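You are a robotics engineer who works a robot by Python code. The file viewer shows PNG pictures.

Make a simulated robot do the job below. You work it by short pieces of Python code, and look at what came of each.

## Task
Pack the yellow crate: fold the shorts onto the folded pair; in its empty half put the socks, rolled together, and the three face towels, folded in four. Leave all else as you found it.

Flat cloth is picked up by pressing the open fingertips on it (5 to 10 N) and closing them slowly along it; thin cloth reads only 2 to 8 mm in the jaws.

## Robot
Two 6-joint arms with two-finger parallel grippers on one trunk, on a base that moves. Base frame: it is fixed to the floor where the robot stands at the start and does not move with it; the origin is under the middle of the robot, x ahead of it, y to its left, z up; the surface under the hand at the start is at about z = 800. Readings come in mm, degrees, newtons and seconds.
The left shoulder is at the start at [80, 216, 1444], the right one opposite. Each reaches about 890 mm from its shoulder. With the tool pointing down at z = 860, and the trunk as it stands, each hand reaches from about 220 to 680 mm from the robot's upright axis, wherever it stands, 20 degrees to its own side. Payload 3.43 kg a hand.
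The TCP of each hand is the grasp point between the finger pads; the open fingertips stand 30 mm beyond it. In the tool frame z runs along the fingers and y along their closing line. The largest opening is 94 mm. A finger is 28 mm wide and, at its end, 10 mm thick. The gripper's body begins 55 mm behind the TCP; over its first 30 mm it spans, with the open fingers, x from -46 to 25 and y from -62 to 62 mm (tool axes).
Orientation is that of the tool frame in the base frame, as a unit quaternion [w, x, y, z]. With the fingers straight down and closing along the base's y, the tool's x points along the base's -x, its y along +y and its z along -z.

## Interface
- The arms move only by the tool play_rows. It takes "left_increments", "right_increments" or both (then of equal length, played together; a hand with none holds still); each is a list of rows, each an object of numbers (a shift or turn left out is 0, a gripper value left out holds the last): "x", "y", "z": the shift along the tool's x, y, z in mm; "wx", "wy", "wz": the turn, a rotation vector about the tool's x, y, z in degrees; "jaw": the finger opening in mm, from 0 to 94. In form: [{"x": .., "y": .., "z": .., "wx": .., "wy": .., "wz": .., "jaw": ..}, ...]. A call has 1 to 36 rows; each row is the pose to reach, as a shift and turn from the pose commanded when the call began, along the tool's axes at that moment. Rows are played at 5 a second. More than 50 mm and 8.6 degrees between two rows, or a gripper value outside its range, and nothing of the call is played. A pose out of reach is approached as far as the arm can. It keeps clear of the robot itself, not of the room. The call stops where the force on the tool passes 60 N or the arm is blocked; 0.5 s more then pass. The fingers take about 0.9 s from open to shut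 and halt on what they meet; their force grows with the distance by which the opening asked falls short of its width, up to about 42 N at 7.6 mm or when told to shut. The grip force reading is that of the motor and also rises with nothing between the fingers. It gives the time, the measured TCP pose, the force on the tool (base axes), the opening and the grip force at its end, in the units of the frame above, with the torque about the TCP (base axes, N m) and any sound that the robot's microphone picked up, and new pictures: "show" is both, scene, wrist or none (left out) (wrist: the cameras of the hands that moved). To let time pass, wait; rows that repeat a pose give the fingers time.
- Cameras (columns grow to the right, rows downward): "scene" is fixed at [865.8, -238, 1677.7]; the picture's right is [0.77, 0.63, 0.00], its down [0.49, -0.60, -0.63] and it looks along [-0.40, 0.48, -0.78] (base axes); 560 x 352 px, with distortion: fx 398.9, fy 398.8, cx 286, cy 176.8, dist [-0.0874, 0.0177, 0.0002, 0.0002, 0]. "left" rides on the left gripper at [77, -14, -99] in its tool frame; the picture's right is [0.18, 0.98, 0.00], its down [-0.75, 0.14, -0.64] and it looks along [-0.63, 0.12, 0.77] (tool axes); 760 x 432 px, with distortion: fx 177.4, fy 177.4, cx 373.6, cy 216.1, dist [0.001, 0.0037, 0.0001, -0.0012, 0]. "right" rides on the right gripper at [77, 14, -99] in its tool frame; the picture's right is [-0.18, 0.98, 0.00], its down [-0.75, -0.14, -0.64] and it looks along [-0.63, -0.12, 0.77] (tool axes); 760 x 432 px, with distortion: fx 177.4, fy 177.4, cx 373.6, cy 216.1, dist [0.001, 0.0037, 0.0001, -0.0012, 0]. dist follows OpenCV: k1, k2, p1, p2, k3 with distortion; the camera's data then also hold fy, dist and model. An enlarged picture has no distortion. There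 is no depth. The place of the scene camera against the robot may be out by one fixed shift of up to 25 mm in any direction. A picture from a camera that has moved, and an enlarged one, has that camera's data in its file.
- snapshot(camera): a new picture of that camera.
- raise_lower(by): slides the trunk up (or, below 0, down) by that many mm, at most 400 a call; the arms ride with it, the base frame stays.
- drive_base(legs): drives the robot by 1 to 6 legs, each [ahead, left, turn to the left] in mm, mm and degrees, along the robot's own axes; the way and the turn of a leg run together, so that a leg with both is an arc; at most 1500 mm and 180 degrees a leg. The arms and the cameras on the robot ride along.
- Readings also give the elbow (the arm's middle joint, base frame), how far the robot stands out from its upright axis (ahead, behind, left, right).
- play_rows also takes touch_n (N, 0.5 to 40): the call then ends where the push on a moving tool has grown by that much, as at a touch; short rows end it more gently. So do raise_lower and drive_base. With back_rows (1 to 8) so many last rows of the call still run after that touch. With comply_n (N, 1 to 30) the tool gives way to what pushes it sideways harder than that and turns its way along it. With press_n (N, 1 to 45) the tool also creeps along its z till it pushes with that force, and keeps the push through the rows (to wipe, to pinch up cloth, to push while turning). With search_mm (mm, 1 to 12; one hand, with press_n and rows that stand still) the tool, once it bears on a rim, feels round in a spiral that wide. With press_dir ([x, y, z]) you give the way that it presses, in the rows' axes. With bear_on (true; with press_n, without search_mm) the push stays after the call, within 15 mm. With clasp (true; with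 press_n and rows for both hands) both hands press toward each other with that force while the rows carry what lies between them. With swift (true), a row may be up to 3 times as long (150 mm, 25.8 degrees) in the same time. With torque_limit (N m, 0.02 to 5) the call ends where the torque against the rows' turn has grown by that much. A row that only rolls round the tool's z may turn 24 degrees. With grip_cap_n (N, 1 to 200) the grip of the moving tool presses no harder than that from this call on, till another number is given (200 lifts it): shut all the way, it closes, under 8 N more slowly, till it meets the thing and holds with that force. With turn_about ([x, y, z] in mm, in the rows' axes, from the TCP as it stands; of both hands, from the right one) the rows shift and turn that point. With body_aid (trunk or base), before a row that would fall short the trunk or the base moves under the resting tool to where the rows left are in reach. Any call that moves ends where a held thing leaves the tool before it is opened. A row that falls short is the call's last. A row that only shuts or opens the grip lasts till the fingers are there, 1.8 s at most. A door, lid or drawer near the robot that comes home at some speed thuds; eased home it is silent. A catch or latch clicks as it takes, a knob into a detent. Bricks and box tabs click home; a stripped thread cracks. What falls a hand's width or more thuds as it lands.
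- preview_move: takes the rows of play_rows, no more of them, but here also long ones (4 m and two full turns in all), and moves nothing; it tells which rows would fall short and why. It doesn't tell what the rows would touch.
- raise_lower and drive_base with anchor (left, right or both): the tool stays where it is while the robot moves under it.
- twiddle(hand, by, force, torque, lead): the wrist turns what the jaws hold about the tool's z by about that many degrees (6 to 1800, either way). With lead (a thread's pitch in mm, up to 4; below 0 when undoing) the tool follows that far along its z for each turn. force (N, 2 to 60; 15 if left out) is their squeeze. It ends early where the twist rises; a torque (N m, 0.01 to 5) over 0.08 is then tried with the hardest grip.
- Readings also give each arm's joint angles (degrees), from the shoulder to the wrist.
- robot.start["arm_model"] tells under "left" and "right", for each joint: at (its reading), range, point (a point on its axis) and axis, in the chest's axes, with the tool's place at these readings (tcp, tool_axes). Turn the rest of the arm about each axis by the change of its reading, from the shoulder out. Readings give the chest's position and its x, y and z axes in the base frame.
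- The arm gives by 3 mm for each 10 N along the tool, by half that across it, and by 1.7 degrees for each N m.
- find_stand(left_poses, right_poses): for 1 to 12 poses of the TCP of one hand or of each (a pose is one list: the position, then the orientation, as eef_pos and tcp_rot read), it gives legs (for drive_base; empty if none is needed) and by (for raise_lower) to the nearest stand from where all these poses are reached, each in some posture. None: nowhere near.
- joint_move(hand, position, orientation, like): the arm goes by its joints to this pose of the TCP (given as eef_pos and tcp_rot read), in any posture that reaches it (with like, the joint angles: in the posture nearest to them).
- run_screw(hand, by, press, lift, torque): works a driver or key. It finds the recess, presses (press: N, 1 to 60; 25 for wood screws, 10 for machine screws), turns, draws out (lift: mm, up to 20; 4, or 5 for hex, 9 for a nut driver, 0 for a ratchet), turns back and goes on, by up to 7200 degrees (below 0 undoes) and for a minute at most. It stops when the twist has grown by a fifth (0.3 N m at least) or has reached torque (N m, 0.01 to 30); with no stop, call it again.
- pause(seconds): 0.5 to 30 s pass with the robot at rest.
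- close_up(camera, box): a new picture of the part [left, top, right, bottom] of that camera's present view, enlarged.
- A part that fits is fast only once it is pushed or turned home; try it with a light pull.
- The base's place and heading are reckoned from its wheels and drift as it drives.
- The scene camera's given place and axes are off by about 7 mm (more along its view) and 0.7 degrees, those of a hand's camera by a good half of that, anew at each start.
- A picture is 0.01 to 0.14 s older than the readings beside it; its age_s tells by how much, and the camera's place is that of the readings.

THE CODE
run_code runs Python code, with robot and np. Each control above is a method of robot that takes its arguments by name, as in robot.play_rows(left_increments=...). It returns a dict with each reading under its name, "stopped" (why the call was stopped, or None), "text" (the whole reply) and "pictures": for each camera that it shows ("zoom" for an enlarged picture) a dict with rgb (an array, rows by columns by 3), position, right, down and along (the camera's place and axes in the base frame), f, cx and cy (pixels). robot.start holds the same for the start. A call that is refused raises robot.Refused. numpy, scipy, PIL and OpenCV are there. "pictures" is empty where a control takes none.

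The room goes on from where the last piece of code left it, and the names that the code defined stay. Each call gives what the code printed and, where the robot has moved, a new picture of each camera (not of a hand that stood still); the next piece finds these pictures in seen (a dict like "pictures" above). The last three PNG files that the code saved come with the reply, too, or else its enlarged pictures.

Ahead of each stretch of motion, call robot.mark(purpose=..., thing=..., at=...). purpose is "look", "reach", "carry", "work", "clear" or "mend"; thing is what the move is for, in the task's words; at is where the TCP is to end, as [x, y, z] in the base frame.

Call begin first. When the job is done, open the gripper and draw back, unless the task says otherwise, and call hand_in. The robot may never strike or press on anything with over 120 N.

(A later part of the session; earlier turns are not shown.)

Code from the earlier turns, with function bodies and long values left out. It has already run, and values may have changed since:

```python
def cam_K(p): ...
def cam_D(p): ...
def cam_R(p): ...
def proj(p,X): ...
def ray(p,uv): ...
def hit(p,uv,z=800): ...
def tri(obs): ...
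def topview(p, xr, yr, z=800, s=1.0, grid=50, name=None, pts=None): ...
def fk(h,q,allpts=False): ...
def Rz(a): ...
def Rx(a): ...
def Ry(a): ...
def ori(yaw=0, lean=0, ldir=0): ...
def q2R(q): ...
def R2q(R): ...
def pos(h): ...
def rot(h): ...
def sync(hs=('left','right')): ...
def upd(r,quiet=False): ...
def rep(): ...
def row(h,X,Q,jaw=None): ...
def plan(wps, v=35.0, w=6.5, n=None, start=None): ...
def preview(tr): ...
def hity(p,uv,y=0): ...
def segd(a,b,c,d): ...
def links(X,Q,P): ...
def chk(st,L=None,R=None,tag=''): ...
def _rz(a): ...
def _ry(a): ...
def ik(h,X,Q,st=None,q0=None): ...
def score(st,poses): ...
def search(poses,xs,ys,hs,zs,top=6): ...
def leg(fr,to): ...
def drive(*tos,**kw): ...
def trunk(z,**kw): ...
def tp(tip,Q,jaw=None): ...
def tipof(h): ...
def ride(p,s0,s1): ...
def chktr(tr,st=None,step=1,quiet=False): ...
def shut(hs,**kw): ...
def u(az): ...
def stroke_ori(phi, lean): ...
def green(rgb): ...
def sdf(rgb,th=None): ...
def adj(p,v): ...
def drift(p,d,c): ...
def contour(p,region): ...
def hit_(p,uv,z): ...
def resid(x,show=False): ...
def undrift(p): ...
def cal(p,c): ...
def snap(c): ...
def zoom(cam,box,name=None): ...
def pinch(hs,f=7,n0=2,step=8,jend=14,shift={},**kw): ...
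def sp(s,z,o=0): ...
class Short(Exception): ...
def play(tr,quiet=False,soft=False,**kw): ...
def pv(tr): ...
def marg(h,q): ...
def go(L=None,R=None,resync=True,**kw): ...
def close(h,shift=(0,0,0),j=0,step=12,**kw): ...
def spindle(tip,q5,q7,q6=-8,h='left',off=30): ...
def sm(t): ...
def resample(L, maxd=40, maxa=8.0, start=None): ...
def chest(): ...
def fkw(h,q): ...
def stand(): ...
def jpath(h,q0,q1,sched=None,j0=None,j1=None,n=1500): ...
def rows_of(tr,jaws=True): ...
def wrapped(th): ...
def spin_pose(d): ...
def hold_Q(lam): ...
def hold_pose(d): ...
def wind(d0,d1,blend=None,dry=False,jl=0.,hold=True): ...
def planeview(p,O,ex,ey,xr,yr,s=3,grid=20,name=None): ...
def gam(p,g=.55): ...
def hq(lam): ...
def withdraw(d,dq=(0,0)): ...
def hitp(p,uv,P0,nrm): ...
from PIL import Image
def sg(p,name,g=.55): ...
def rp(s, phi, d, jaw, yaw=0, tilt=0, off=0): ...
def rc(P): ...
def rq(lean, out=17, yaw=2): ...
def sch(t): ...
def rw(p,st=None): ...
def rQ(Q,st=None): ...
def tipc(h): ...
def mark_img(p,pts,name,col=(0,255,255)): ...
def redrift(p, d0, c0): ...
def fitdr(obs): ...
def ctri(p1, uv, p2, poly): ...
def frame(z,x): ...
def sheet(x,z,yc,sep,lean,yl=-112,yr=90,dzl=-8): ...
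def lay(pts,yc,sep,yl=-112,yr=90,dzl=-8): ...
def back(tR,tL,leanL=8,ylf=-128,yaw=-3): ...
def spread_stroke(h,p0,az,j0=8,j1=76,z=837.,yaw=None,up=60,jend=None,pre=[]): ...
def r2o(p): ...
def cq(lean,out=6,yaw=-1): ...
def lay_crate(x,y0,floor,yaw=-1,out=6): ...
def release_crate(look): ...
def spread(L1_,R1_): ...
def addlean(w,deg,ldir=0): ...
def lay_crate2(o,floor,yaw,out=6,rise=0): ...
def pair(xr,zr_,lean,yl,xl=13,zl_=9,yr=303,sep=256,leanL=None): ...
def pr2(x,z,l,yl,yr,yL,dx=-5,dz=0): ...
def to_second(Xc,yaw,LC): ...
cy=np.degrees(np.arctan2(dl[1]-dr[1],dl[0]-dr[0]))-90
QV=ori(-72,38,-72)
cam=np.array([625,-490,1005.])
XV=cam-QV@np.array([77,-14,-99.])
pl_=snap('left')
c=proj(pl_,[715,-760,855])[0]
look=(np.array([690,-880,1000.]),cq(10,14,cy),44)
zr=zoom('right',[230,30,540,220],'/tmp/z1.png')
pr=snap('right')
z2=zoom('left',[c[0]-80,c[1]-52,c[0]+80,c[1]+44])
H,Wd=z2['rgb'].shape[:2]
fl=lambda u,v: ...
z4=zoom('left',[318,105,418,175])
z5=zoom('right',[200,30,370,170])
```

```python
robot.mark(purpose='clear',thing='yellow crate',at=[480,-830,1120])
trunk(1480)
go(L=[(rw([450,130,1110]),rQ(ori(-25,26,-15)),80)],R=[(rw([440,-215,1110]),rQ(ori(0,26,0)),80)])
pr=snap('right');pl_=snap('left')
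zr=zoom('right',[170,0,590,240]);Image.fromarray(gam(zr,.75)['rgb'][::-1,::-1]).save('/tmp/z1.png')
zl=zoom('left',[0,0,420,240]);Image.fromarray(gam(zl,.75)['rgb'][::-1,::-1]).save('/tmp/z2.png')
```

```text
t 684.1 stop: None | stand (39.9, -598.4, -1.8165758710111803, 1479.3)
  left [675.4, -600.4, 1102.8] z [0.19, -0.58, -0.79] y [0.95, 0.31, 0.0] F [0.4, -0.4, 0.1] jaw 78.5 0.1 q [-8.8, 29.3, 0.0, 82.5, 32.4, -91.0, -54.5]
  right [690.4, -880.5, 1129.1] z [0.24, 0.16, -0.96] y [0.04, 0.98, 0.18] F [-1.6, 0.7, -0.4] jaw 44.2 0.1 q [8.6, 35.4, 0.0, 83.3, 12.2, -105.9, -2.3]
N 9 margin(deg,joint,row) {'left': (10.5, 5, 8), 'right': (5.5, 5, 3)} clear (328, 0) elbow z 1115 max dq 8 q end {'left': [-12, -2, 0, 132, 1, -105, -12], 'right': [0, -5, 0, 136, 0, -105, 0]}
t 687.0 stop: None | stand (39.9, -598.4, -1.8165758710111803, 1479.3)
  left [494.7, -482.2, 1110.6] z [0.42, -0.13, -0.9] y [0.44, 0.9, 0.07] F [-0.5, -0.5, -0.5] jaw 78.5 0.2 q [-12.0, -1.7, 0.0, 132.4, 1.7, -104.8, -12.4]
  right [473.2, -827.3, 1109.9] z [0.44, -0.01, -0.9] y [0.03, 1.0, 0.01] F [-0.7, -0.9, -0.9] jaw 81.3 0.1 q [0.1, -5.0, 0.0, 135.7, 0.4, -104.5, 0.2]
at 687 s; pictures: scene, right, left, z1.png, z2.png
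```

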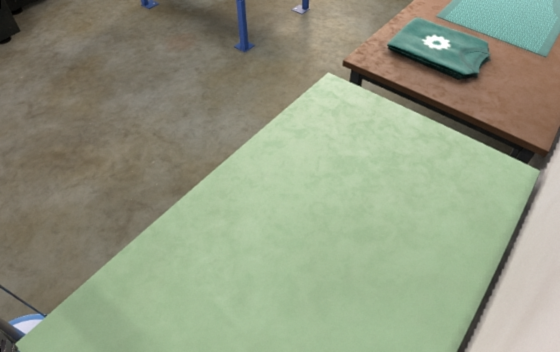

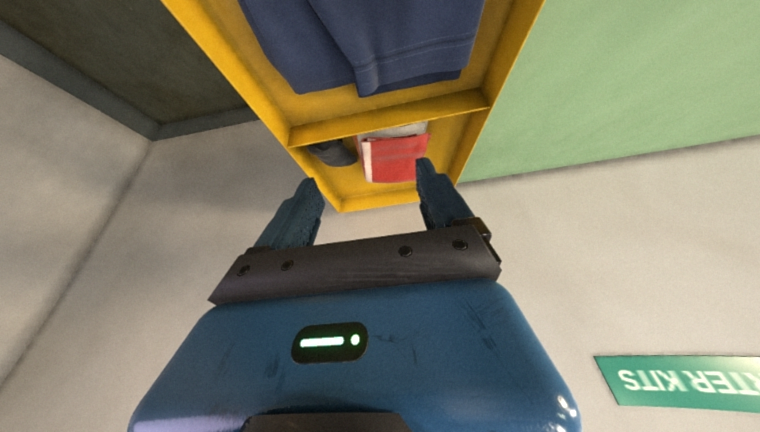

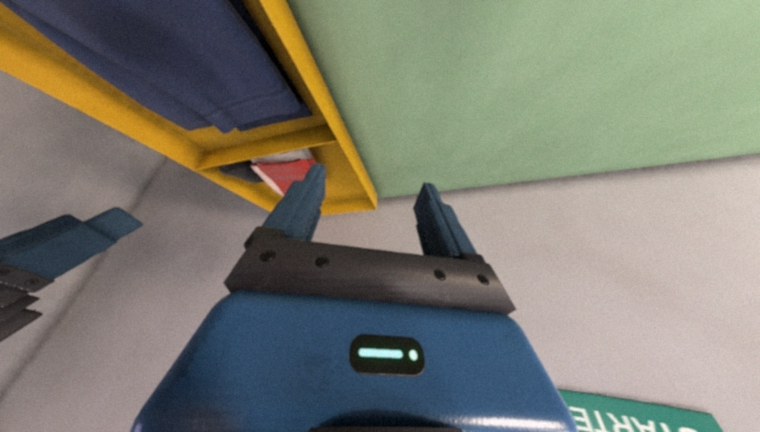

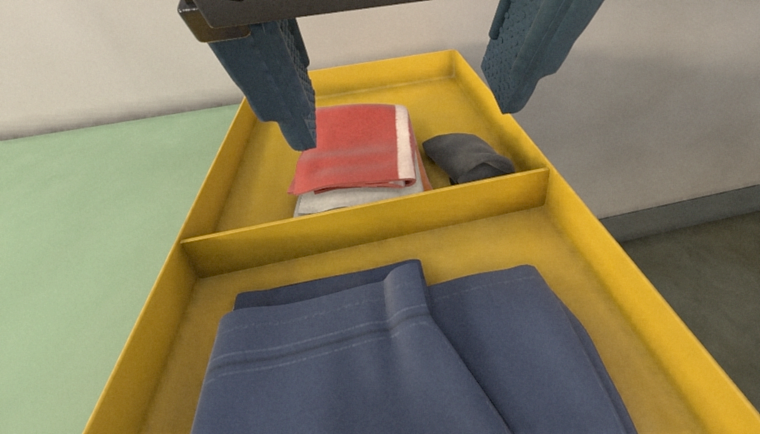

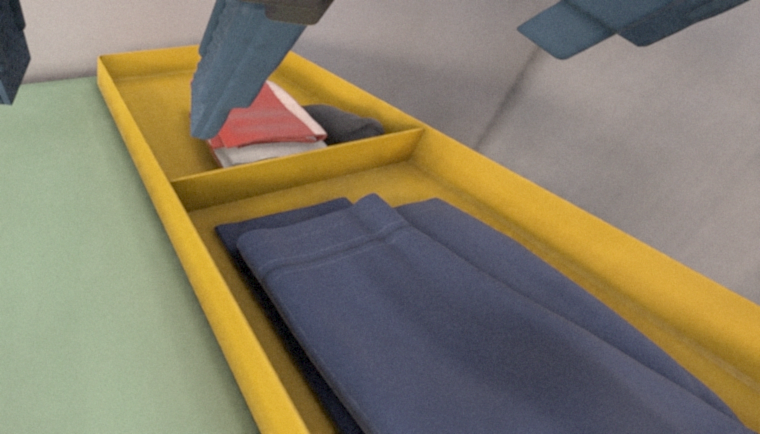

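Request:
hand_in()

```text
Handed in.
```

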